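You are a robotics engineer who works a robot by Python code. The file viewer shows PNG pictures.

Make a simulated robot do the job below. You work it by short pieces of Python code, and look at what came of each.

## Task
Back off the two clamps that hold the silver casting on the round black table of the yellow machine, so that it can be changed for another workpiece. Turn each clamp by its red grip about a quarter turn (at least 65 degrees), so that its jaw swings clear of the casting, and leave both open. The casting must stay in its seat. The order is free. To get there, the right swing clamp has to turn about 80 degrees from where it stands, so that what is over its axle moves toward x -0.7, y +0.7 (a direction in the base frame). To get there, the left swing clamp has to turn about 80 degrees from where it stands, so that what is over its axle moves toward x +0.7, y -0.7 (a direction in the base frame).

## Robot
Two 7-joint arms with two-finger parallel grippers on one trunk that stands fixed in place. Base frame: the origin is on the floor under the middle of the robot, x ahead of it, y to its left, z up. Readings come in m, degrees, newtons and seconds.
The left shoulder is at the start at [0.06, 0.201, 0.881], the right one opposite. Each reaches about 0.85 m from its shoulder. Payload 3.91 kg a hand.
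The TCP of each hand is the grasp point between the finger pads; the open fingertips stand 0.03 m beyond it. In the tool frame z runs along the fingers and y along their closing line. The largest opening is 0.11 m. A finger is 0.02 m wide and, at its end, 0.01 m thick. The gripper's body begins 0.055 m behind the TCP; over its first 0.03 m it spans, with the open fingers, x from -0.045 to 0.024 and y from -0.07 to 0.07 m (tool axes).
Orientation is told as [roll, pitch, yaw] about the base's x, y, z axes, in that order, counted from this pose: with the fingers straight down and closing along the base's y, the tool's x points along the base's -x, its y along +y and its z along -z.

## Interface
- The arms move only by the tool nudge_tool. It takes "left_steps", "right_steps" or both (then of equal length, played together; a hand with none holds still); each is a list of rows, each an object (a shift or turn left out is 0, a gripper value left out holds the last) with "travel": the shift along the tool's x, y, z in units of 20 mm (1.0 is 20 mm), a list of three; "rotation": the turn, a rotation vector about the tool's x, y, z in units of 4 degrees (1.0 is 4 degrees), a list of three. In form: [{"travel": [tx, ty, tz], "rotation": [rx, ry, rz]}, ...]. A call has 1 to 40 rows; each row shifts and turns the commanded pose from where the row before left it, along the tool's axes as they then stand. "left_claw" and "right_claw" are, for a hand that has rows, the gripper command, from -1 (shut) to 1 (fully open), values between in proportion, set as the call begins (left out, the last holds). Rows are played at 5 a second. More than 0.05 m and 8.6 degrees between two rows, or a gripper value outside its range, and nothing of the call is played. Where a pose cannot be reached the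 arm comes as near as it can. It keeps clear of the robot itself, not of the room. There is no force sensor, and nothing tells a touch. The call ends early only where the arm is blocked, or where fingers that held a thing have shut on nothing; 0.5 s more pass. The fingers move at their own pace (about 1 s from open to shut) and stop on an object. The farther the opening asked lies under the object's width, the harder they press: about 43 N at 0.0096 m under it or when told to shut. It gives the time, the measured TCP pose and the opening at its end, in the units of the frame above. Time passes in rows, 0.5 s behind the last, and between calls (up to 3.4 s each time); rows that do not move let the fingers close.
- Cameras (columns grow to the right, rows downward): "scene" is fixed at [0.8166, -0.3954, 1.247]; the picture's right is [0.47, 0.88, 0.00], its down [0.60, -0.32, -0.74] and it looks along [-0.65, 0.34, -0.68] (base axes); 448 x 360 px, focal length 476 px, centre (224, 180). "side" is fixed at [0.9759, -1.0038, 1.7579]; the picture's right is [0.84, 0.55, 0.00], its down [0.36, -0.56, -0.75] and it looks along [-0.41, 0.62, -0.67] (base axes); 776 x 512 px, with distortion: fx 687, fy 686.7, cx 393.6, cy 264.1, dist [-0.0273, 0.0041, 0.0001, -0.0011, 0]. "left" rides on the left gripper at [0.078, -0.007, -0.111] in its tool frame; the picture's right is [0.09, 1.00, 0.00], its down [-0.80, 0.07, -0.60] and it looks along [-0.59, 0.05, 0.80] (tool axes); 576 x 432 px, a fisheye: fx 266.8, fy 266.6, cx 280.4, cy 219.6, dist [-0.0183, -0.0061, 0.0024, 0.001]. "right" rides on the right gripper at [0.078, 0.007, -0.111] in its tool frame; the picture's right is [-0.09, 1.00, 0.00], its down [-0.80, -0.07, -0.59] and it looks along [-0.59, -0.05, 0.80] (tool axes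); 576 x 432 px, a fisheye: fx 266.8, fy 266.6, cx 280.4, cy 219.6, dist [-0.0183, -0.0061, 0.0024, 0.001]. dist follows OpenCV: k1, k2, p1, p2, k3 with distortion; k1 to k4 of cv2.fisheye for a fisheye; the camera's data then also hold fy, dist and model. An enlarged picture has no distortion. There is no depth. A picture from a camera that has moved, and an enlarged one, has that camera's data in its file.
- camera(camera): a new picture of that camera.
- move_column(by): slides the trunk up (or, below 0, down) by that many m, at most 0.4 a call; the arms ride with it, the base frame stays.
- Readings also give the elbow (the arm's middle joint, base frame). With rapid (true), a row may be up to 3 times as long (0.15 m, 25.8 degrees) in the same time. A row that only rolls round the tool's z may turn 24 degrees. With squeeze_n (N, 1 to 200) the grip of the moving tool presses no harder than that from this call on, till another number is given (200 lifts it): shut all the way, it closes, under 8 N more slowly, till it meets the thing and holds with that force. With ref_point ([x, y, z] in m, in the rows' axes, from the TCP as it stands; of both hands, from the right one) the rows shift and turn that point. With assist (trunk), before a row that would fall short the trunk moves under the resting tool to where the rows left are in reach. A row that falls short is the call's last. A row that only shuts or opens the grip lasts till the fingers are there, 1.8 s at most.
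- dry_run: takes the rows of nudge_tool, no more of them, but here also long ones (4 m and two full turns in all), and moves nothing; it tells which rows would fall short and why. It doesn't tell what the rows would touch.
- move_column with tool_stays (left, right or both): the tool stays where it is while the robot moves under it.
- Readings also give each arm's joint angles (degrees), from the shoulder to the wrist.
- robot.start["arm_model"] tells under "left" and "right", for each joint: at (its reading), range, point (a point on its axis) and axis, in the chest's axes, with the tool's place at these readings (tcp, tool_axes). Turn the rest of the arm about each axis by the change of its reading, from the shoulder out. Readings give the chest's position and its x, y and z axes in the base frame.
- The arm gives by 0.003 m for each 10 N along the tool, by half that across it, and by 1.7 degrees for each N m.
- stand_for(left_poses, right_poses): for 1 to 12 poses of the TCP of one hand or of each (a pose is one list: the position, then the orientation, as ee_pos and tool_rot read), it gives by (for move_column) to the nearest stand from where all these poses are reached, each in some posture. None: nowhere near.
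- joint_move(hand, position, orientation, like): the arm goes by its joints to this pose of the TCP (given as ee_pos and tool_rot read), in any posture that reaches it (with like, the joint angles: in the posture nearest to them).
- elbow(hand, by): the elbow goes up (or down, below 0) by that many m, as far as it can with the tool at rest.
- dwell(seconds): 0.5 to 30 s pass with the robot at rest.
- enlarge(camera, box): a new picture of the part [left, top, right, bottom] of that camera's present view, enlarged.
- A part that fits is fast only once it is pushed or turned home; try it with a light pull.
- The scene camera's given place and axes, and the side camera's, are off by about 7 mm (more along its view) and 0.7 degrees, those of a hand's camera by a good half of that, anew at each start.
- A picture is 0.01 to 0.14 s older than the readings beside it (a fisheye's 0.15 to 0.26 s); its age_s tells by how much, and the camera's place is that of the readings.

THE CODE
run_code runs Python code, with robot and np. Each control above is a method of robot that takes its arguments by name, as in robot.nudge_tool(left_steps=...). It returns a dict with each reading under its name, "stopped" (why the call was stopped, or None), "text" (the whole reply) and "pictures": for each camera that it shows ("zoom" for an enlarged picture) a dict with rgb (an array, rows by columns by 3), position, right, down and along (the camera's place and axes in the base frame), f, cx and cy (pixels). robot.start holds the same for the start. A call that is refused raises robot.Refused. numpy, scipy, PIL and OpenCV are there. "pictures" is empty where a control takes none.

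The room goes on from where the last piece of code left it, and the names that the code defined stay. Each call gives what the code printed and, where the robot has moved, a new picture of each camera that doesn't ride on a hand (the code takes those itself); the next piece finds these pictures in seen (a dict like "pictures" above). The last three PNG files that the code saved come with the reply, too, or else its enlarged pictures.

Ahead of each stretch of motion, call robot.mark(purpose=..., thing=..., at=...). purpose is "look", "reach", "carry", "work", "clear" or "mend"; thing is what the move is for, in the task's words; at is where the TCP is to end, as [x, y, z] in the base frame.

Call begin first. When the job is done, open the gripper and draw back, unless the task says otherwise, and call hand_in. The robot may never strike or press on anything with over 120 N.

Request:
begin()

```text
The code runs in /workdir/runs/start0.
clock: 0.0
left_ee_pos: [0.3668, 0.0873, 0.8174]
left_tool_rot: [0.0, 0.1, 0.1]
left_opening: 0.1104
left_joint angles: [-45.6, 22.6, -22.3, 113.6, -12.2, 54.4, 32.1]
left_elbow: [0.1511, 0.2224, 1.2055]
right_ee_pos: [0.3882, -0.3479, 0.8821]
right_tool_rot: [0.1, 0.0, 0.0]
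right_opening: 0.1101
right_joint angles: [8.6, 5.9, -3.0, 101.2, -20.6, 69.9, -4.9]
right_elbow: [0.0967, -0.3223, 1.1957]
trunk travel left (down, up): [-0.325, 0.265]
chest position: [0.0003, -0.0007, 0.8808]
chest axes: [[1.0, 0.0, -0.0013], [0.0, 1.0, 0.0006], [0.0013, -0.0006, 1.0]]
at 0 s; pictures: scene, side
```

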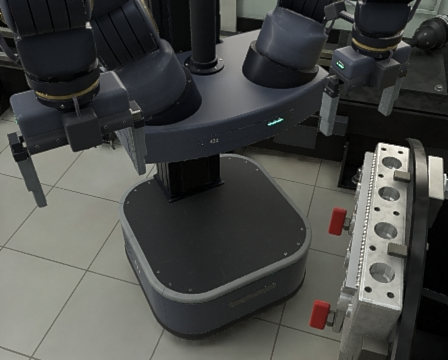

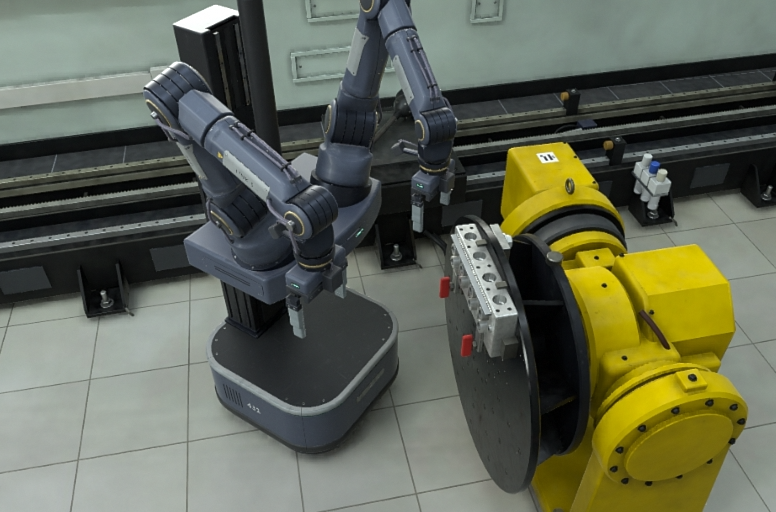

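```python
from PIL import Image
print(robot.start.keys())
print(robot.start['arm_model'])
for k,p in robot.start['pictures'].items():
    print(k,{a:b for a,b in p.items() if a!='rgb'})
z1=robot.enlarge(camera='scene',box=[290,130,448,360])
z2=robot.enlarge(camera='side',box=[420,205,560,385])
l=robot.camera(camera='left')
r=robot.camera(camera='right')
def sv(p,n): Image.fromarray(p['rgb']).save(n)
sv(z1['pictures']['zoom'],'z1.png');sv(z2['pictures']['zoom'],'z2.png');sv(l['pictures']['left'],'l.png')
for p in (z1['pictures']['zoom'],z2['pictures']['zoom'],l['pictures']['left']):
    print(p['rgb'].shape,{a:b for a,b in p.items() if a!='rgb'})
```

```text
dict_keys(['stopped', 'text', 'clock', 'left_ee_pos', 'left_tool_rot', 'left_opening', 'left_joint angles', 'left_elbow', 'right_ee_pos', 'right_tool_rot', 'right_opening', 'right_joint angles', 'right_elbow', 'trunk travel left (down, up)', 'chest position', 'chest axes', 'pictures', 'arm_model'])
{'left': {'at': [-45.58, 22.59, -22.31, 113.59, -12.15, 54.35, 32.08], 'range': [[-129.0, 129.0], [-84.0, 118.0], [-147.0, 147.0], [2.0, 152.0], [-164.0, 164.0], [-115.0, 115.0], [-172.0, 172.0]], 'point': [[0.059, 0.1467, -0.151], [0.0588, 0.2019, 0.0002], [0.0859, 0.208, 0.0977], [0.1492, 0.2221, 0.3252], [0.2181, 0.1789, 0.2672], [0.3644, 0.0873, 0.1439], [0.3645, 0.0872, 0.0739]], 'axis': [[-0.0013, 0.3435, 0.9392], [0.7145, 0.6574, -0.2395], [-0.2675, -0.0595, -0.9617], [0.4156, 0.8933, -0.1709], [-0.6896, 0.432, 0.5813], [0.5312, 0.8473, 0.0004], [-0.0018, 0.0006, 1.0]], 'slides': [False, False, False, False, False, False, False], 'tcp': [0.3647, 0.0871, -0.0611], 'tool_axes': [[-1.0, 0.0001, -0.0018], [0.0001, 1.0, -0.0006], [0.0018, -0.0006, -1.0]]}, 'right': {'at': [8.56, 5.94, -3.02, 101.17, -20.59, 69.94, -4.92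], 'range': [[-129.0, 129.0], [-84.0, 118.0], [-147.0, 147.0], [2.0, 152.0], [-164.0, 164.0], [-115.0, 115.0], [-172.0, 172.0]], 'point': [[0.059, -0.1458, -0.1508], [0.0588, -0.2009, 0.0004], [0.0691, -0.2369, 0.0947], [0.093, -0.3208, 0.3146], [0.1865, -0.3289, 0.2805], [0.3852, -0.346, 0.2081], [0.3853, -0.3461, 0.1381]], 'axis': [[0.0013, 0.3423, -0.9396], [0.1483, 0.9291, 0.3387], [0.1012, -0.355, 0.9294], [0.1999, 0.9224, 0.3305], [0.9365, -0.0807, -0.3412], [0.0858, 0.9963, -0.0001], [0.0019, -0.0003, -1.0]], 'slides': [False, False, False, False, False, False, False], 'tcp': [0.3856, -0.3461, 0.0031], 'tool_axes': [[-1.0, 0.0001, -0.0019], [0.0001, 1.0, -0.0003], [0.0019, -0.0003, -1.0]]}}
scene {'position': array([ 0.8166, -0.3954,  1.247 ]), 'right': array([0.4662, 0.8847, 0.    ]), 'down': array([ 0.5988, -0.3156, -0.7361]), 'along': array([-0.6512,  0.3432, -0.6769]), 'f': 476.0, 'cx': 224.0, 'cy': 180.0, 'age_s': 0.045}
right {'position': array([ 0.3083, -0.3418,  0.9924]), 'right': array([ 8.990e-02,  9.959e-01, -1.000e-04]), 'down': array([ 0.8006, -0.0722,  0.5948]), 'along': array([ 0.5924, -0.0536, -0.8039]), 'f': 266.8, 'cx': 280.4, 'cy': 219.6, 'fy': 266.6, 'dist': array([-0.0183, -0.0061,  0.0024,  0.001 ]), 'model': 'fisheye', 'age_s': 0.214}
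left {'position': array([0.2891, 0.0803, 0.9298]), 'right': array([-8.850e-02,  9.961e-01, -3.000e-04]), 'down': array([0.801 , 0.0713, 0.5943]), 'along': array([ 0.5921,  0.0523, -0.8042]), 'f': 266.8, 'cx': 280.4, 'cy': 219.6, 'fy': 266.6, 'dist': array([-0.0183, -0.0061,  0.0024,  0.001 ]), 'model': 'fisheye', 'age_s': 0.221}
side {'position': array([ 0.9759, -1.0038,  1.7579]), 'right': array([0.8367, 0.5477, 0.    ]), 'down': array([ 0.3649, -0.5575, -0.7457]), 'along': array([-0.4084,  0.6239, -0.6663]), 'f': 687.0, 'cx': 393.6, 'cy': 264.1, 'fy': 686.7, 'dist': array([-0.0273,  0.0041,  0.0001, -0.0011,  0.    ]), 'model': 'radial', 'age_s': 0.027}
(360, 448, 3) {'position': array([ 0.8166, -0.3954,  1.247 ]), 'right': array([0.4662, 0.8847, 0.    ]), 'down': array([ 0.5988, -0.3156, -0.7361]), 'along': array([-0.6512,  0.3432, -0.6769]), 'f': 745.1, 'cx': 97.4, 'cy': 78.3, 'age_s': 0.045}
(513, 776, 3) {'position': array([ 0.9759, -1.0038,  1.7579]), 'right': array([0.8367, 0.5477, 0.    ]), 'down': array([ 0.3649, -0.5575, -0.7457]), 'along': array([-0.4084,  0.6239, -0.6663]), 'f': 1952.6, 'cx': 113.2, 'cy': 168.2, 'age_s': 0.027}
(432, 576, 3) {'position': array([0.2891, 0.0803, 0.9298]), 'right': array([-8.850e-02,  9.961e-01, -3.000e-04]), 'down': array([0.801 , 0.0713, 0.5943]), 'along': array([ 0.5921,  0.0523, -0.8042]), 'f': 266.8, 'cx': 280.4, 'cy': 219.6, 'fy': 266.6, 'dist': array([-0.0183, -0.0061,  0.0024,  0.001 ]), 'model': 'fisheye', 'age_s': 0.221}
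at 0 s; pictures: z1.png, z2.png, l.png
```

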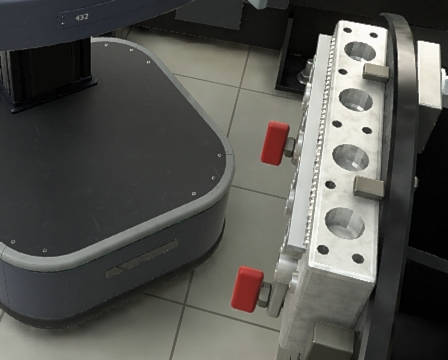

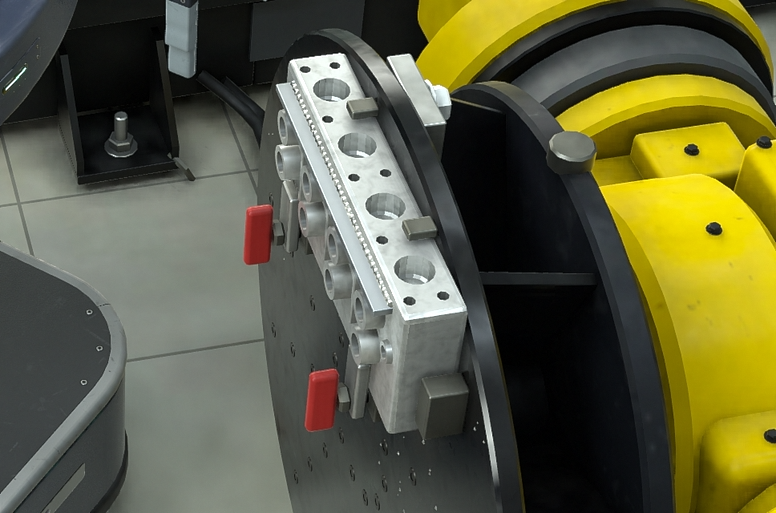

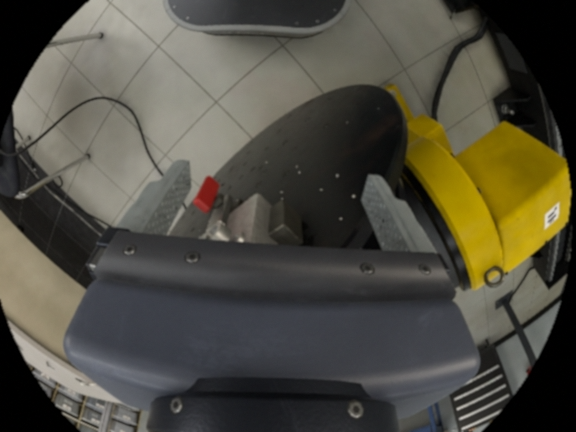

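```python
def enl(cam,box):
    return robot.enlarge(camera=cam,box=box)['pictures']['zoom']
A1=enl('scene',[305,190,380,250]); A2=enl('scene',[290,285,365,345])
B1=enl('side',[420,260,490,320]); B2=enl('side',[440,315,510,375])
for p in (A1,A2,B1,B2): print(p['rgb'].shape,p['f'],p['cx'],p['cy'])
def cat(ps,n,s=1):
    ims=[Image.fromarray(p['rgb']) for p in ps]
    ims=[i.resize((int(i.width*s),int(i.height*s)),Image.LANCZOS) for i in ims]
    W=sum(i.width for i in ims);H=max(i.height for i in ims)
    o=Image.new('RGB',(W,H));x=0
    for i in ims:o.paste(i,(x,0));x+=i.width
    o.save(n)
cat([A1,A2],'a.png',2);cat([B1,B2],'b.png');sv(r['pictures']['right'],'r.png')
```

```text
(360, 448, 3) 2843.6 -483.8 -58.9
(360, 448, 3) 2843.6 -394.2 -626.4
(513, 776, 3) 5866.1 -137.0 35.2
(513, 776, 3) 5857.8 -307.2 -434.8
at 0 s; pictures: a.png, b.png, r.png
```

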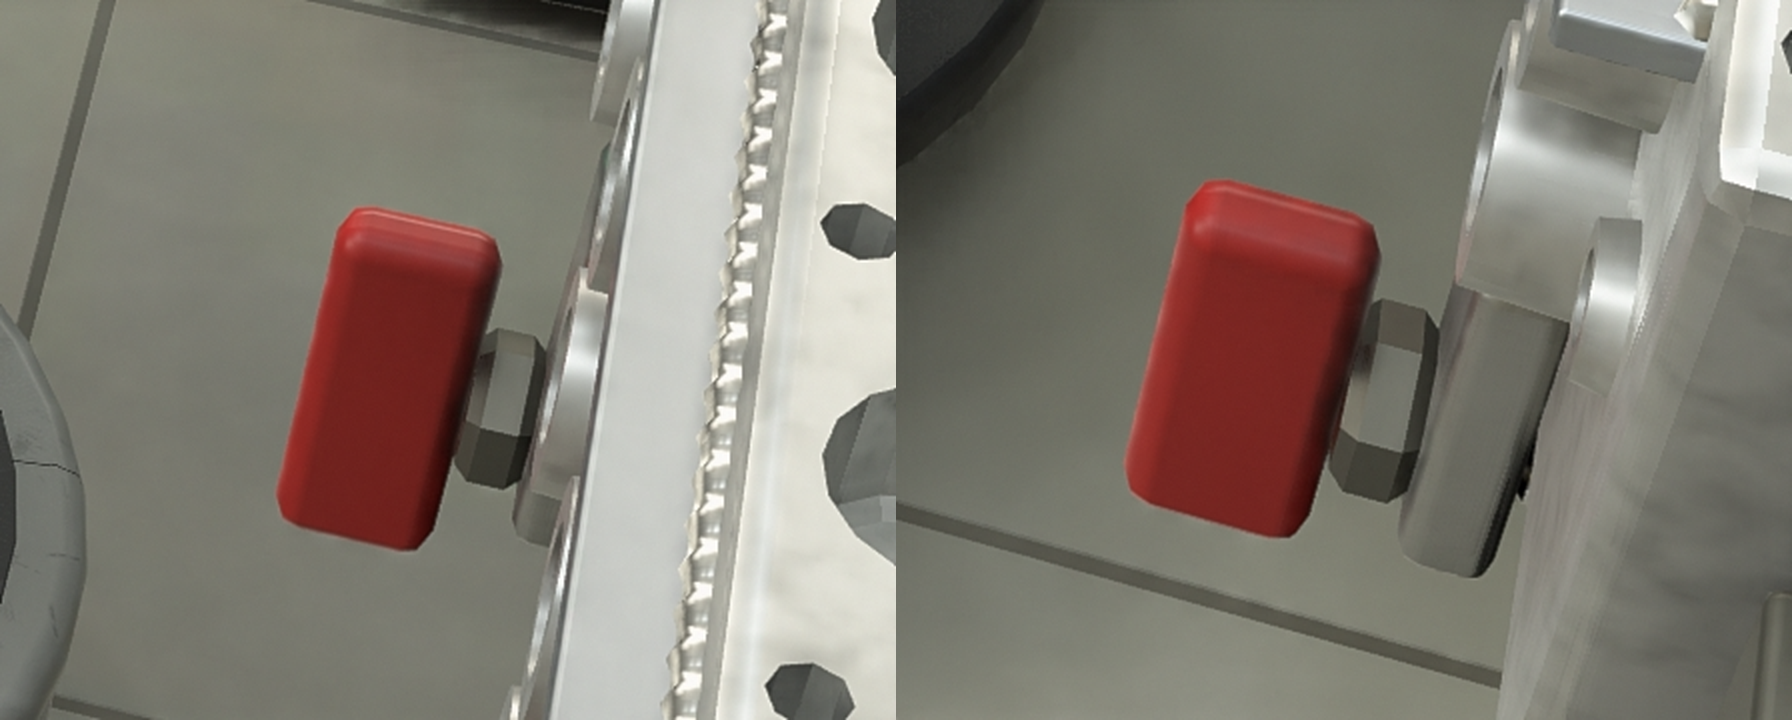

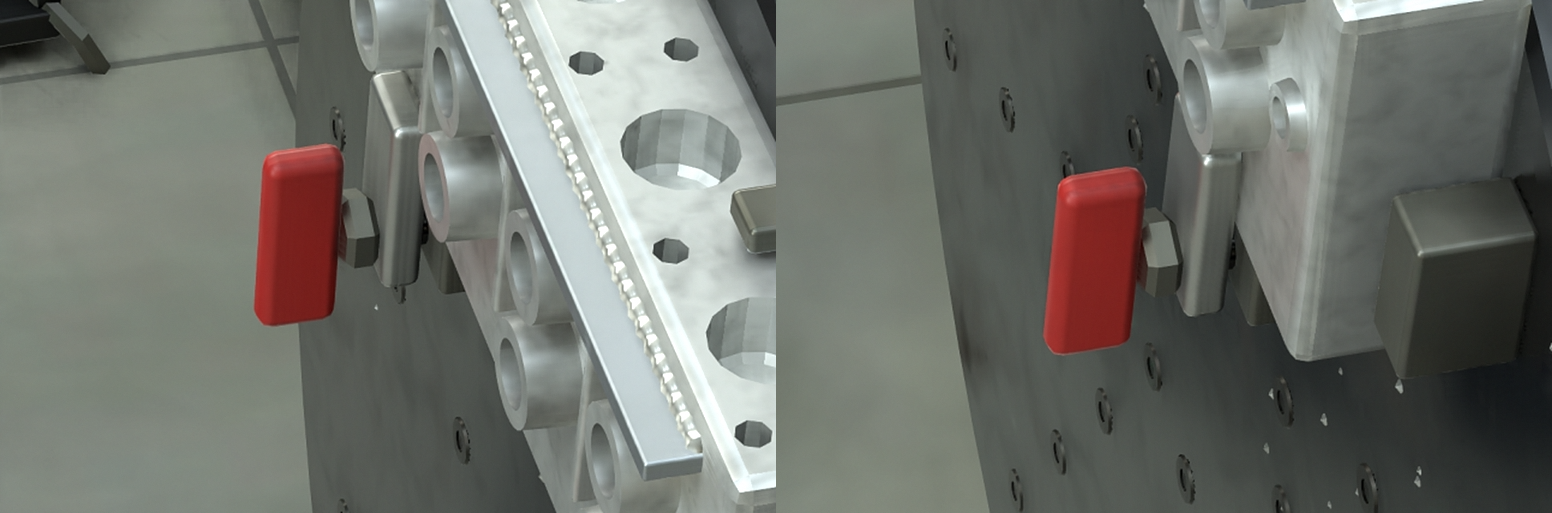

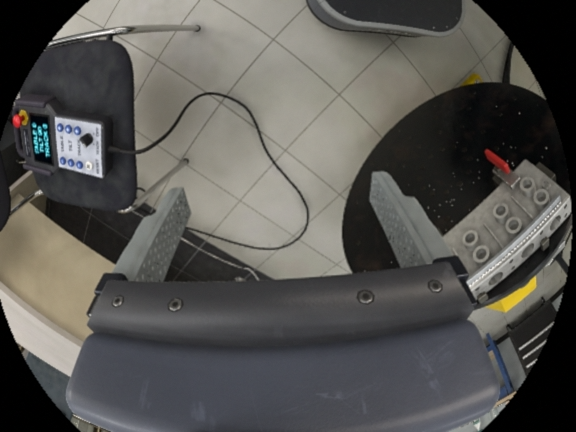

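```python
L1=enl('left',[170,160,310,260]); R1=enl('right',[450,130,576,250])
for p in (L1,R1): print(p['rgb'].shape,{a:b for a,b in p.items() if a!='rgb'})
cat([L1],'l1.png',2);cat([R1],'r1.png',2)
import cv2
def ray(p,u,v):
    fy=p.get('fy',p['f'])
    x=(u-p['cx'])/p['f'];y=(v-p['cy'])/fy
    if 'dist' in p and p.get('model')=='fisheye':
        K=np.array([[p['f'],0,p['cx']],[0,fy,p['cy']],[0,0,1.]])
        x,y=cv2.fisheye.undistortPoints(np.array([[[u,v]]],float),K,np.array(p['dist'],float))[0,0]
    elif 'dist' in p:
        K=np.array([[p['f'],0,p['cx']],[0,fy,p['cy']],[0,0,1.]])
        x,y=cv2.undistortPoints(np.array([[[u,v]]],float),K,np.array(p['dist'],float))[0,0]
    d=x*np.array(p['right'])+y*np.array(p['down'])+np.array(p['along'])
    return np.array(p['position']),d/np.linalg.norm(d)
def tri(rs):
    A=np.zeros((3,3));b=np.zeros(3)
    for o,d in rs:
        M=np.eye(3)-np.outer(d,d);A+=M;b+=M@o
    X=np.linalg.solve(A,b)
    return X,[float(np.linalg.norm(np.cross(X-o,d))) for o,d in rs]
def redmask(p):
    a=p['rgb'].astype(float)
    return (a[...,0]>1.7*a[...,1])&(a[...,0]>1.7*a[...,2])&(a[...,0]>50)
def cen(p):
    m=redmask(p).astype(np.uint8)
    n,lab,st,c=cv2.connectedComponentsWithStats(m)
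    i=1+np.argmax(st[1:,4]);return c[i]
for nm,ps in (('left',(A1,B1)),('left3',(A1,B1,L1,R1)),('right',(A2,B2))):
    print(nm,tri([ray(p,*cen(p)) for p in ps]))
```

```text
(576, 576, 3) {'position': array([0.2891, 0.0803, 0.9298]), 'right': array([-8.850e-02,  9.961e-01, -3.000e-04]), 'down': array([0.801 , 0.0713, 0.5943]), 'along': array([ 0.5921,  0.0523, -0.8042]), 'f': 1023.7, 'cx': 459.9, 'cy': 328.9, 'age_s': 0.221}
(576, 576, 3) {'position': array([ 0.3083, -0.3418,  0.9924]), 'right': array([ 8.990e-02,  9.959e-01, -1.000e-04]), 'down': array([ 0.8006, -0.0722,  0.5948]), 'along': array([ 0.5924, -0.0536, -0.8039]), 'f': 134.3, 'cx': 287.8, 'cy': 287.8, 'age_s': 0.214}
left (array([ 0.46139738, -0.01218575,  0.70087696]), [0.0047759589988921455, 0.004775958998891977])
left3 (array([ 0.43480793, -0.09841918,  0.87362006]), [0.11370619195754024, 0.10703396029903964, 0.1730627850916728, 0.2643744036780923])
right (array([ 0.57736155, -0.1247612 ,  0.68589393]), [0.006584096459067426, 0.006584096459067464])
at 0 s; pictures: l1.png, r1.png
```

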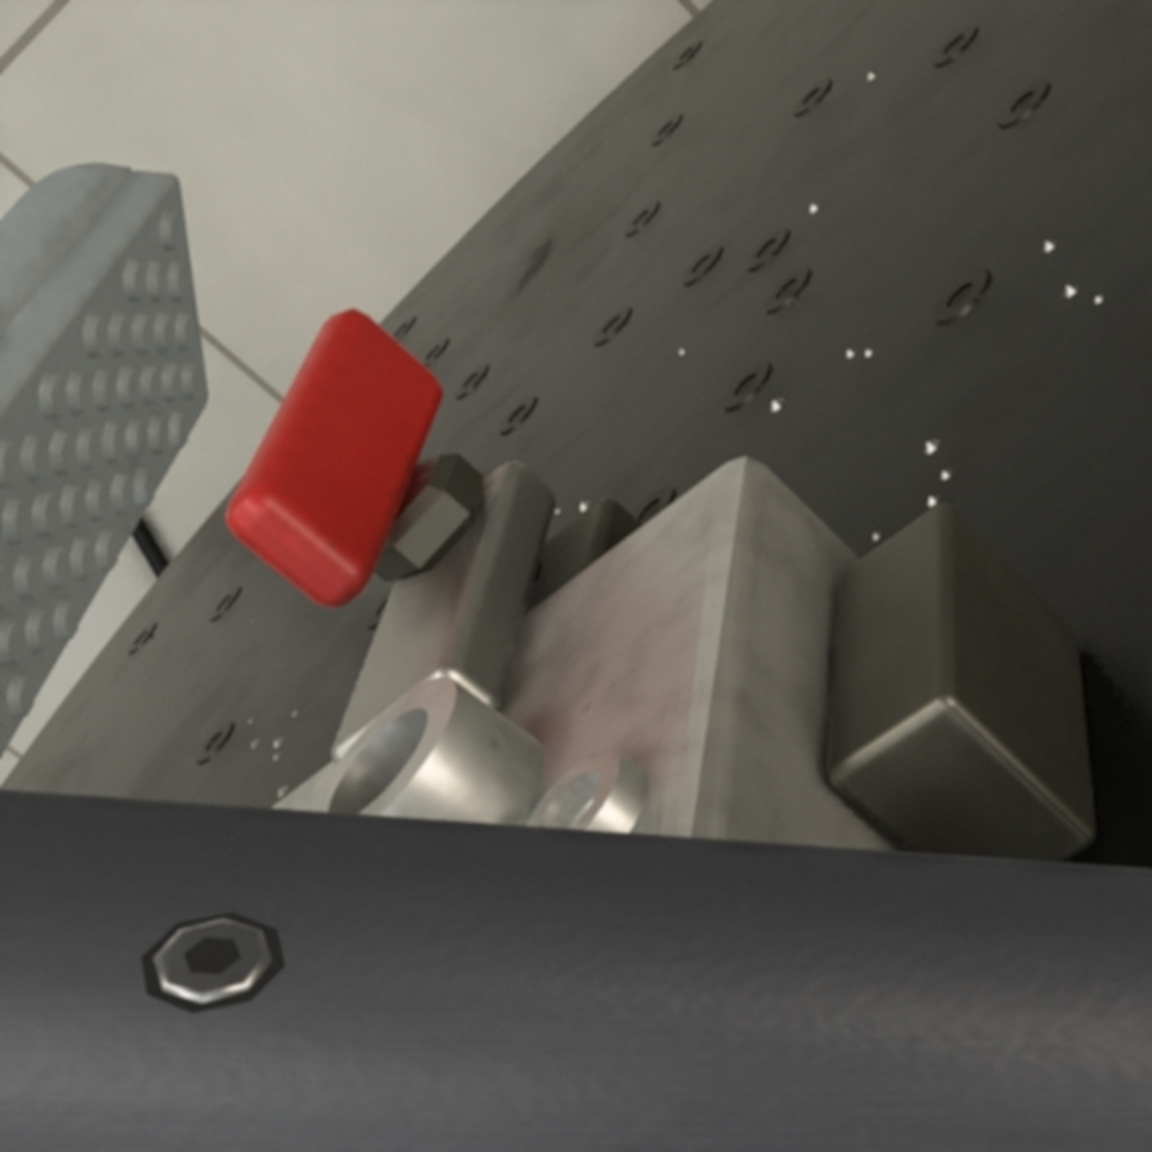

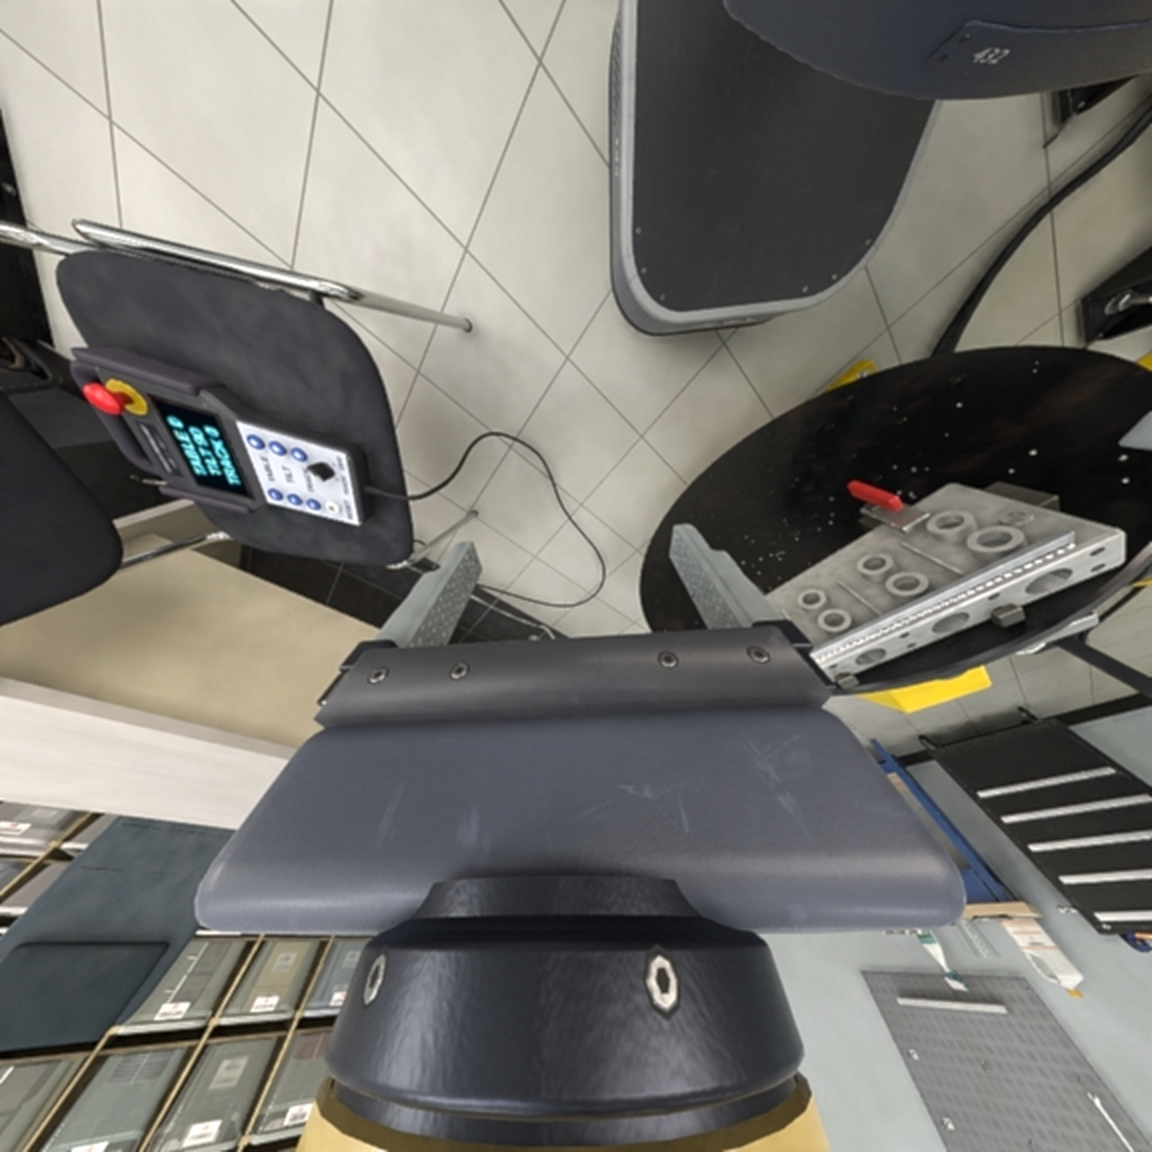

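```python
R1=enl('right',[475,135,535,195]); R2=enl('right',[440,150,560,300])
for p in (R1,R2): print(p['rgb'].shape,p['f'],p['cx'],p['cy'])
cat([R1],'r1.png',2);cat([R2],'r2.png',2)
for nm,ps in (('left4',(A1,B1,L1,R1)),('leftLR',(L1,R1)),('LRA',(A1,L1,R1))):
    print(nm,tri([ray(p,*cen(p)) for p in ps]))
```

```text
(576, 576, 3) 870.9 -795.2 566.0
(576, 576, 3) 445.9 -306.9 268.7
left4 (array([0.45002443, 0.00697099, 0.67723066]), [0.0076336188860694374, 0.003878979861425435, 0.0038804435388559645, 0.0051239533833833915])
leftLR (array([0.45418288, 0.00898439, 0.67174856]), [0.002771863962182783, 0.002771863962182758])
LRA (array([0.44846434, 0.00674442, 0.67908537]), [0.0053495489857134666, 0.0043902614792451465, 0.006553041845796357])
at 0 s; pictures: r1.png, r2.png
```

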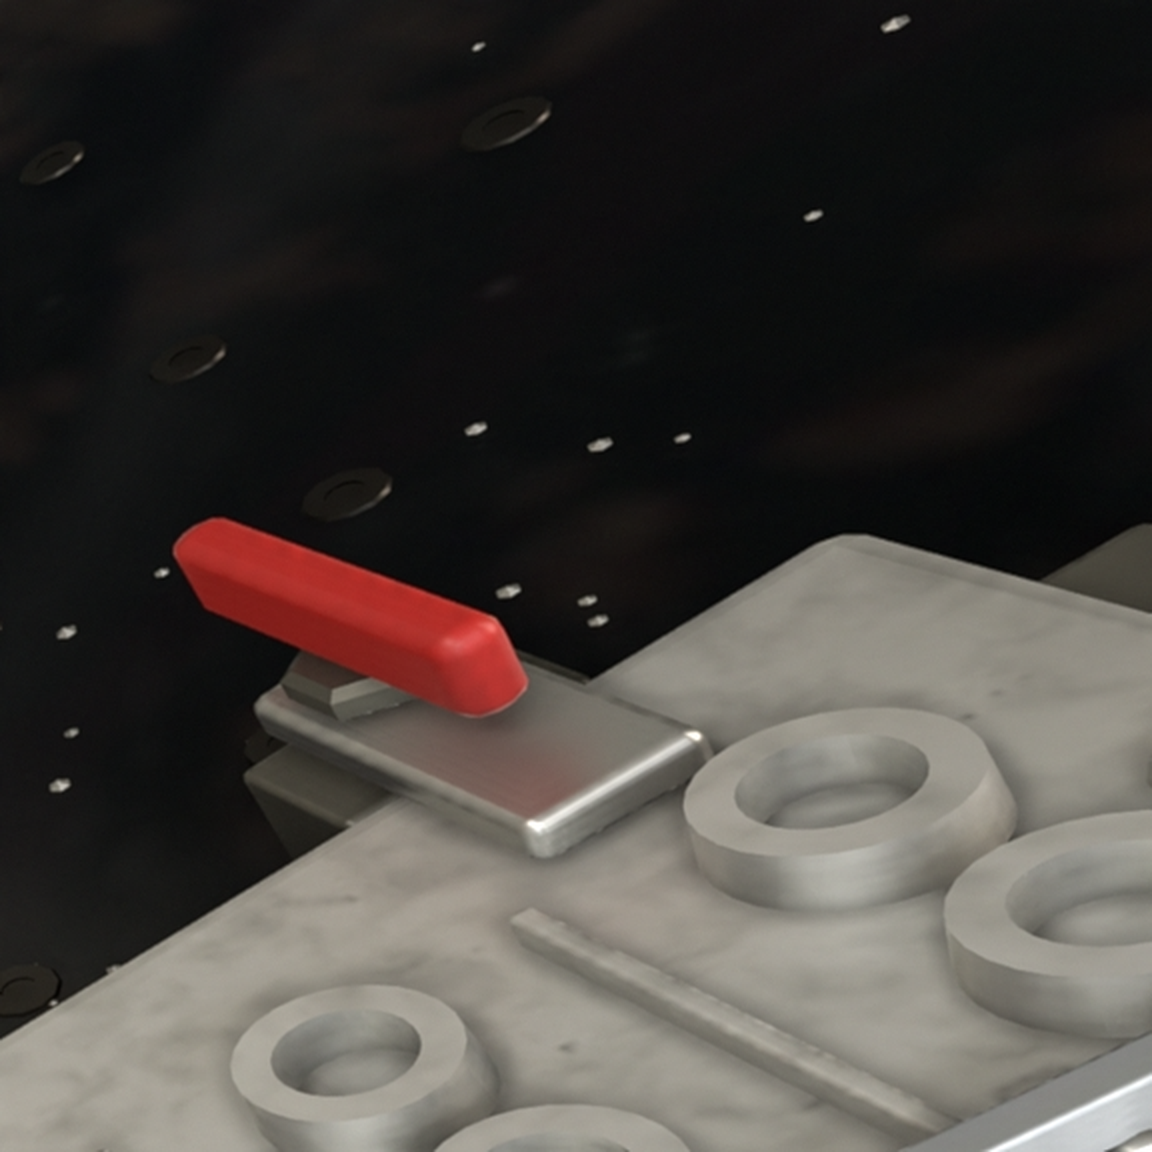

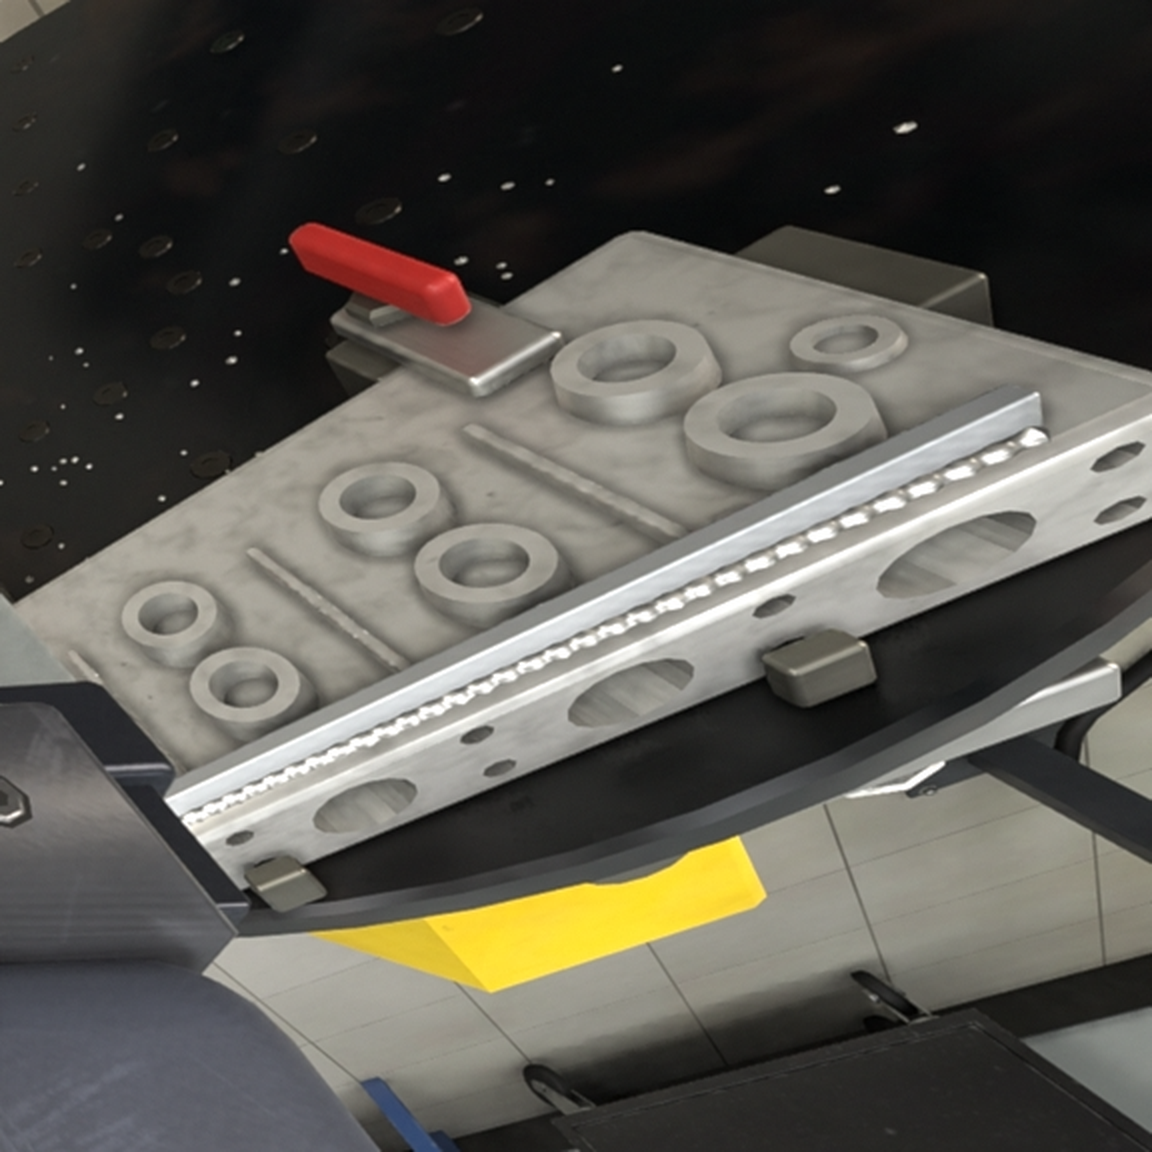

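```python
A3=enl('scene',[350,135,448,225]);A4=enl('scene',[345,220,440,310]);B3=enl('side',[445,215,525,325])
for p in (A3,A4,B3): print(p['rgb'].shape,p['f'],p['cx'],p['cy'])
cat([A3,A4],'a.png',2);cat([B3],'b.png',2)
L2=enl('left',[150,150,420,260]);cat([L2],'l2.png',2);print(L2['f'],L2['cx'],L2['cy'])
```

```text
(360, 448, 3) 1904.2 -448.0 180.0
(360, 448, 3) 1904.2 -448.0 -160.0
(513, 776, 3) 3198.0 -38.2 228.9
501.8 275.9 320.0
at 0 s; pictures: a.png, b.png, l2.png
```

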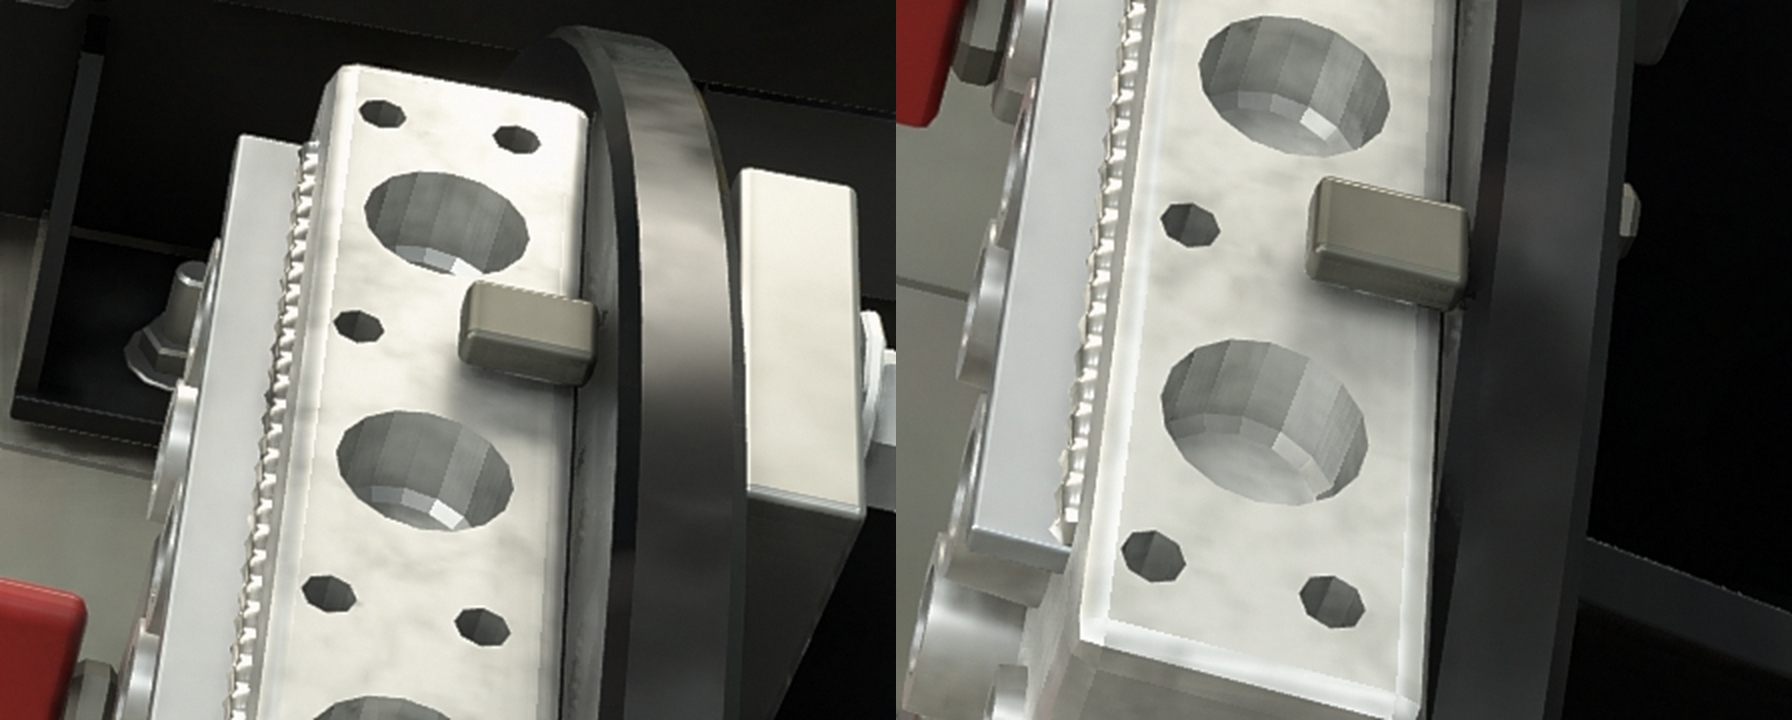

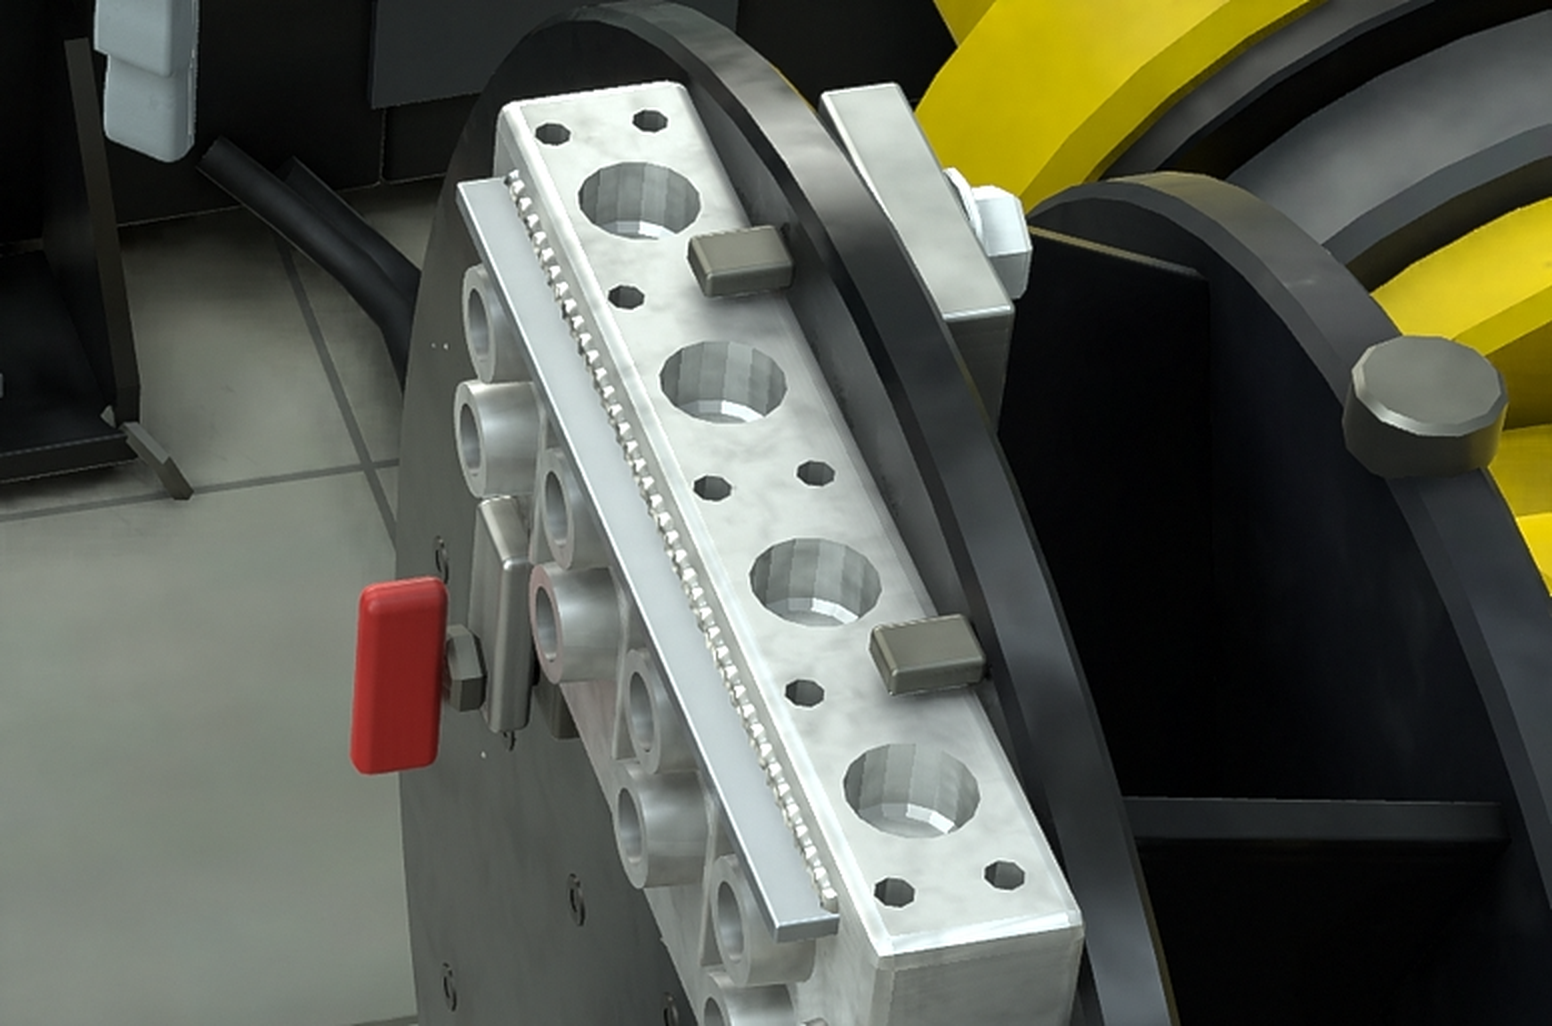

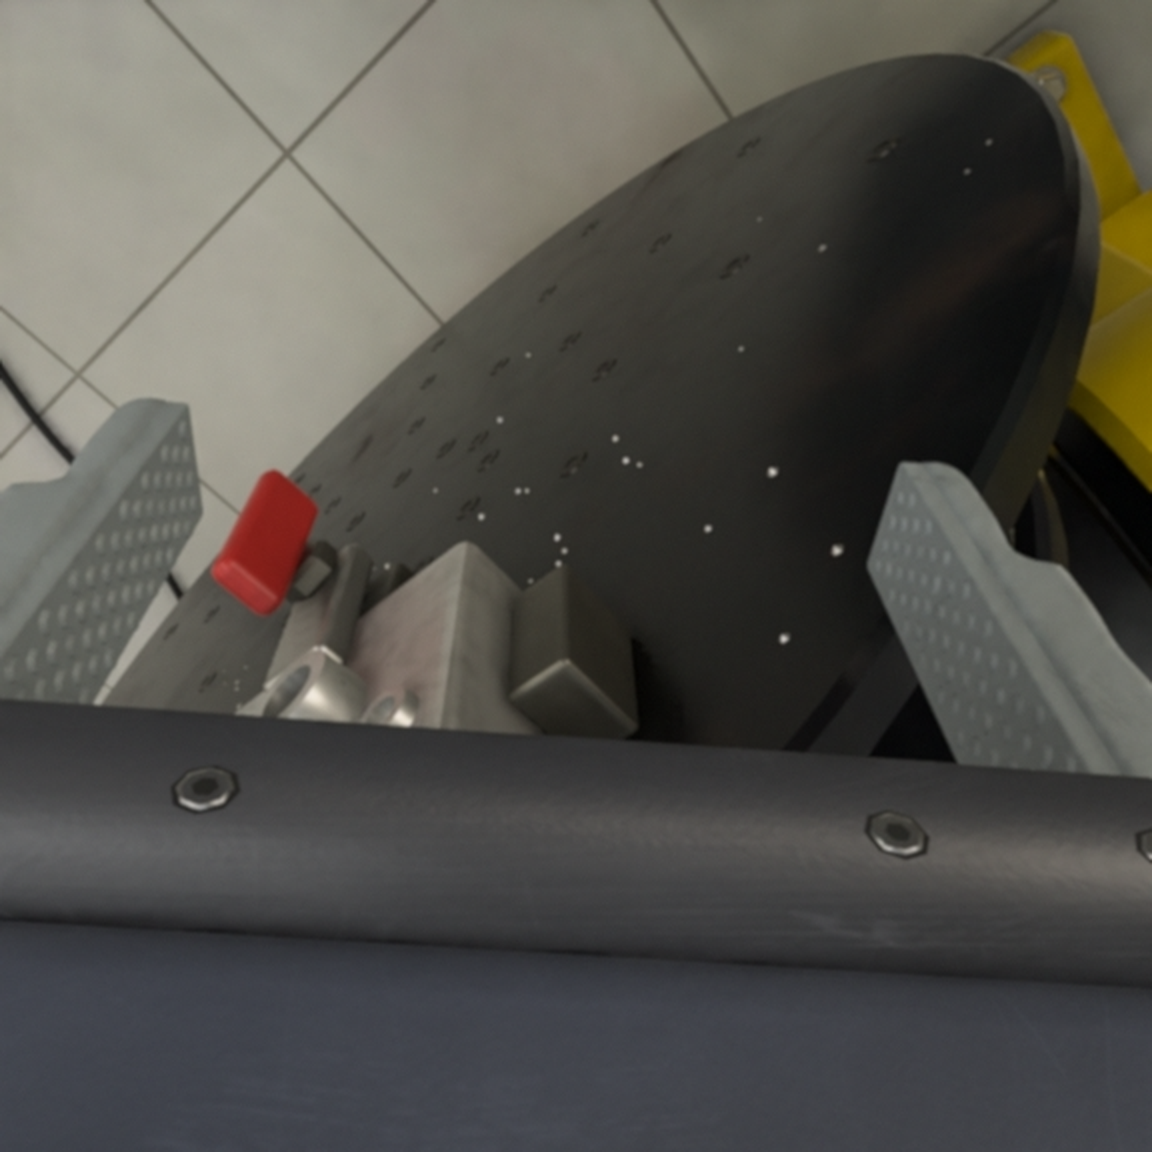

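```python
from scipy.optimize import least_squares
from scipy.spatial.transform import Rotation as Rot
def proj(p,X,e=None):
    X=np.atleast_2d(X)
    C=np.array([p['right'],p['down'],p['along']]);o=np.array(p['position'])
    Y=(X-o)@C.T
    if e is not None: Y=Rot.from_rotvec(e[3:]).apply(Y-e[:3])
    return np.c_[p['f']*Y[:,0]/Y[:,2]+p['cx'],p['f']*Y[:,1]/Y[:,2]+p['cy']]
TH=np.linspace(0,2*np.pi,36,endpoint=False);DIRS=np.c_[np.cos(TH),np.sin(TH)]
def sil(p,near=None):
    m=redmask(p).astype(np.uint8)
    n,lab,st,c=cv2.connectedComponentsWithStats(m)
    i=1+np.argmax(st[1:,4])
    v,u=np.nonzero(lab==i)
    return (np.c_[u+.5,v+.5]@DIRS.T).max(0)+0.3
k=np.arange(150)+.5;ph=np.arccos(1-2*k/150);t=np.pi*(1+5**.5)*k
SPH=np.c_[np.cos(t)*np.sin(ph),np.sin(t)*np.sin(ph),np.cos(ph)]
CORN=np.array([[a,b,c] for a in(-1,1) for b in(-1,1) for c in(-1,1)],float)
def frame(psi):
    n=np.array([np.cos(psi),np.sin(psi),0]);e=np.array([np.sin(psi),-np.cos(psi),0]);return np.array([e,n,[0,0,1.]]).T
def grip_pts(c,F,dims,r,ang):
    P=((CORN*(np.array(dims)/2-r))[:,None,:]+r*SPH[None]).reshape(-1,3)
    P=Rot.from_rotvec([0,ang,0]).apply(P)
    return c+P@F.T
obs=[]
def add(p,cam,d,off=0):
    for k,(u,v) in d.items(): obs.append((p,cam,k,np.array([(u-off)/2,v/2])))
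add(A3,'scene',dict(H1=(382,114),G1=(517,139),H2=(359,326),H3=(329,593),G3=(482,627)))
add(A4,'scene',dict(H4=(1190,225),H5=(1153,556),G5=(1332,602)),896)
add(B3,'side',dict(H1=(552,133),G1=(650,121),H2=(626,296),H3=(712,488),G3=(816,473),H4=(804,692),H5=(894,892),G5=(1004,875)))
add(R2,'right',dict(H1=(1118,457),G1=(1120,509),H2=(774,605),H3=(477,735),G3=(499,768),H4=(240,837),c8=(905,127),c9=(832,189)))
add(R1,'right',dict(c0=(476,429),c1=(599,444),c2=(682,438),c3=(509,591),c4=(587,600),c5=(597,620),c6=(895,23),c7=(813,215)))
add(L1,'left',dict(c0=(1048,246),c1=(1070,291),c2=(1098,299),c3=(931,447),c4=(945,475),c5=(932,501)))
add(L2,'left',dict(c6=(772,471),c7=(708,528),c8=(837,550),c9=(784,638)))
sils=[(A1,'scene',0,sil(A1)),(B1,'side',0,sil(B1)),(L1,'left',0,sil(L1)),(R1,'right',0,sil(R1)),(A2,'scene',1,sil(A2)),(B2,'side',1,sil(B2))]
P0=dict(x=.45,y=.007,z=.677,psi=np.pi/4,sp=.17,t=.012,d=.025,l=.06,r=.004,a0=0,a1=0,h=.13,nH=.05,nG=.075,s1=-.04,s2=.02,s3=.085,s4=.15,s5=.21,nT=.09)
for i in range(10):P0[f'c{i}s']=-.05;P0[f'c{i}z']=-.05
CAMS=['scene','side','left','right']
for c in CAMS:
    for j in range(6):P0[f'{c}{j}']=0.
keys=list(P0)
def res(v,verbose=False):
    P=dict(zip(keys,v));F=frame(P['psi']);o=np.array([P['x'],P['y'],P['z']]);out=[]
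    E={c:np.array([P[f'{c}{j}'] for j in range(6)]) for c in CAMS}
    for p,c,k,uv in obs:
        if k[0]=='c':q=[P[k+'s'],P['nT'],P[k+'z']]
        else:q=[P['s'+k[1]],P['n'+k[0]],P['h']]
        r_=(proj(p,o+F@q,E[c])[0]-uv);out+=list(r_/0.7)
        if verbose:print(c,k,r_.round(1),end='; ')
    for p,c,i,h in sils:
        X=grip_pts(o+F[:,0]*P['sp']*i,F,[P['t'],P['d'],P['l']],P['r'],P[f'a{i}'])
        r_=(proj(p,X,E[c])@DIRS.T).max(0)-h;out+=list(r_/2.)
        if verbose:print('\nsil',c,i,np.abs(r_).max().round(1),r_.std().round(2))
    for c in CAMS:
        s=1 if c in('scene','side') else .55
        out+=list(E[c][:3]/(np.array([.004,.004,.007])*s))+list(E[c][3:]/(np.radians(.45)*s))
    return np.array(out)
sol=least_squares(res,[P0[k] for k in keys],x_scale=.01,loss='soft_l1',f_scale=3)
res(sol.x,True)
sd=np.sqrt(np.diag(np.linalg.inv(sol.jac.T@sol.jac)))
for k_,a,b in zip(keys,sol.x,sd):
    if k_[0]!='c':print(k_,round(a,4),round(b,4))
P=dict(zip(keys,sol.x));print(np.degrees(P['psi']))
```

```text
scene H1 [ 0.2 -0.1]; scene G1 [-0.2  0. ]; scene H2 [-0.2 -0.1]; scene H3 [-0.1  0.5]; scene G3 [0.1 0.1]; scene H4 [ 0. -0.]; scene H5 [0.1 0.3]; scene G5 [-0.  -0.1]; side H1 [0.2 0.4]; side G1 [-0.  -0.3]; side H2 [-0.2  0.2]; side H3 [-0. -0.]; side G3 [-0.3 -0.1]; side H4 [-0.   0.1]; side H5 [-0.1 -0.1]; side G5 [ 0.1 -0.2]; right H1 [-0.4 -0.2]; right G1 [0.4 0.2]; right H2 [0.1 0.3]; right H3 [-0.3 -0.1]; right G3 [ 0.6 -0.2]; right H4 [0.1 0.1]; right c8 [1.1 0.9]; right c9 [1.1 0.9]; right c0 [-0.  -2.9]; right c1 [-0.1 -2.7]; right c2 [-0.3 -3.7]; right c3 [-0.2 -0.4]; right c4 [-0.3 -0.2]; right c5 [-0.3  0.1]; right c6 [-0.   4.2]; right c7 [-0.   4.4]; left c0 [-0.8  1.1]; left c1 [-0.4  1.4]; left c2 [-0.1  2.2]; left c3 [0.2 0.5]; left c4 [0.7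 0.6]; left c5 [0.9 0.5]; left c6 [  18.5 -100.7]; left c7 [ 11.3 -81. ]; left c8 [-35.8 -30.5]; left c9 [-39.9 -48.8]; 
sil scene 0 1.2 0.44

sil side 0 1.7 0.54

sil left 0 8.8 1.91

sil right 0 2.7 1.09

sil scene 1 1.1 0.42

sil side 1 1.9 0.68
x 0.4582 0.0027
y 0.0079 0.0026
z 0.6708 0.0034
psi 0.7784 0.0033
sp 0.18 0.0009
t 0.0111 0.0004
d 0.0213 0.0003
l 0.0592 0.0007
r 0.0038 0.0004
a0 0.0138 0.0058
a1 0.0181 0.0068
h 0.1342 0.0008
nH 0.0414 0.0004
nG 0.0655 0.0005
s1 -0.0381 0.0004
s2 0.0227 0.0005
s3 0.0899 0.0006
s4 0.1569 0.0009
s5 0.2179 0.0012
nT 0.0856 0.0011
scene0 0.0022 0.0021
scene1 0.006 0.0026
scene2 -0.0168 0.0032
scene3 0.0102 0.0019
scene4 -0.0025 0.0025
scene5 0.0006 0.0032
side0 -0.0014 0.0031
side1 0.0019 0.0028
side2 -0.0036 0.0062
side3 0.0007 0.0018
side4 -0.0039 0.0024
side5 -0.0077 0.0032
left0 -0.0035 0.0023
left1 0.0003 0.0019
left2 -0.0164 0.0038
left3 0.0237 0.0074
left4 -0.0206 0.0066
left5 0.0083 0.0035
right0 0.0056 0.0022
right1 -0.0023 0.0019
right2 0.0033 0.0028
right3 -0.0025 0.003
right4 0.0072 0.0039
right5 -0.0088 0.0033
44.59965351499912
at 0 s; pictures: none, as the robot has not moved
```

```python
obs=[o for o in obs if not(o[1]=='left' and o[2] in('c6','c7','c8','c9'))]
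add(L2,'left',dict(c6=(822,247),c7=(741,349),c8=(772,471),c9=(708,528)))
sol=least_squares(res,[P0[k] for k in keys],x_scale=.01,loss='soft_l1',f_scale=3)
res(sol.x,True)
sd=np.sqrt(np.diag(np.linalg.inv(sol.jac.T@sol.jac)))
for k_,a,b in zip(keys,sol.x,sd):
    if k_[0]!='c':print(k_,round(a,4),round(b,4))
P=dict(zip(keys,sol.x));print(np.degrees(P['psi']))
```

```text
scene H1 [ 0.2 -0.2]; scene G1 [-0.2 -0. ]; scene H2 [-0.2  0. ]; scene H3 [-0.1  0.5]; scene G3 [0.1 0. ]; scene H4 [ 0.1 -0.2]; scene H5 [0.1 0.2]; scene G5 [ 0.  -0.1]; side H1 [0.2 0.3]; side G1 [-0.  -0.3]; side H2 [-0.1  0.3]; side H3 [-0.  -0.1]; side G3 [-0.2 -0.1]; side H4 [0.  0.1]; side H5 [ 0.  -0.1]; side G5 [ 0.2 -0.2]; right H1 [-0.  -0.2]; right G1 [0.  0.5]; right H2 [0.2 0.2]; right H3 [-0.1 -0.3]; right G3 [ 0.2 -0.2]; right H4 [-0.2  0. ]; right c8 [-0.  -0.2]; right c9 [ 0.  -0.1]; right c0 [-0.1 -0.1]; right c1 [0.1 0.3]; right c2 [-0.  -0.2]; right c3 [-0.  -0.1]; right c4 [0.  0.1]; right c5 [-0.   0.1]; right c6 [-0. -0.]; right c7 [0.1 0. ]; left c0 [0.2 0.2]; left c1 [-0.  -0.2]; left c2 [-0.   0.2]; left c3 [-0.   0.1]; left c4 [ 0.  -0.1]; left c5 [ 0. -0.]; left c6 [0.  0.1]; left c7 [-0.3 -0.2]; left c8 [0.  0.2]; left c9 [-0.2 -0. ]; 
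sil scene 0 1.2 0.43

sil side 0 1.7 0.5

sil left 0 6.8 1.26

sil right 0 1.6 0.42

sil scene 1 1.2 0.41

sil side 1 1.5 0.55
x 0.4505 0.0022
y 0.0058 0.0019
z 0.6723 0.0028
psi 0.7849 0.0029
sp 0.1796 0.0008
t 0.0101 0.0004
d 0.0213 0.0003
l 0.0593 0.0007
r 0.0039 0.0004
a0 -0.0011 0.0048
a1 0.0011 0.006
h 0.1337 0.0007
nH 0.0414 0.0004
nG 0.0654 0.0005
s1 -0.0382 0.0004
s2 0.0226 0.0004
s3 0.0896 0.0006
s4 0.1564 0.0008
s5 0.2174 0.001
nT 0.0787 0.0006
scene0 0.0007 0.0019
scene1 0.0023 0.0023
scene2 -0.0124 0.003
scene3 0.0097 0.0018
scene4 0.0024 0.0022
scene5 0.0051 0.003
side0 -0.0013 0.003
side1 0.0007 0.0026
side2 0.0006 0.0056
side3 0.0001 0.0017
side4 0.001 0.0022
side5 -0.0032 0.003
left0 -0.0011 0.0019
left1 0.0023 0.0019
left2 -0.0058 0.0027
left3 -0.0017 0.0034
left4 0.0046 0.0033
left5 0.0006 0.0025
right0 0.0015 0.0017
right1 -0.0035 0.0018
right2 0.0032 0.0025
right3 -0.0041 0.0024
right4 -0.0046 0.0033
right5 0.0019 0.0024
44.973339230689014
at 0 s; pictures: none, as the robot has not moved
```

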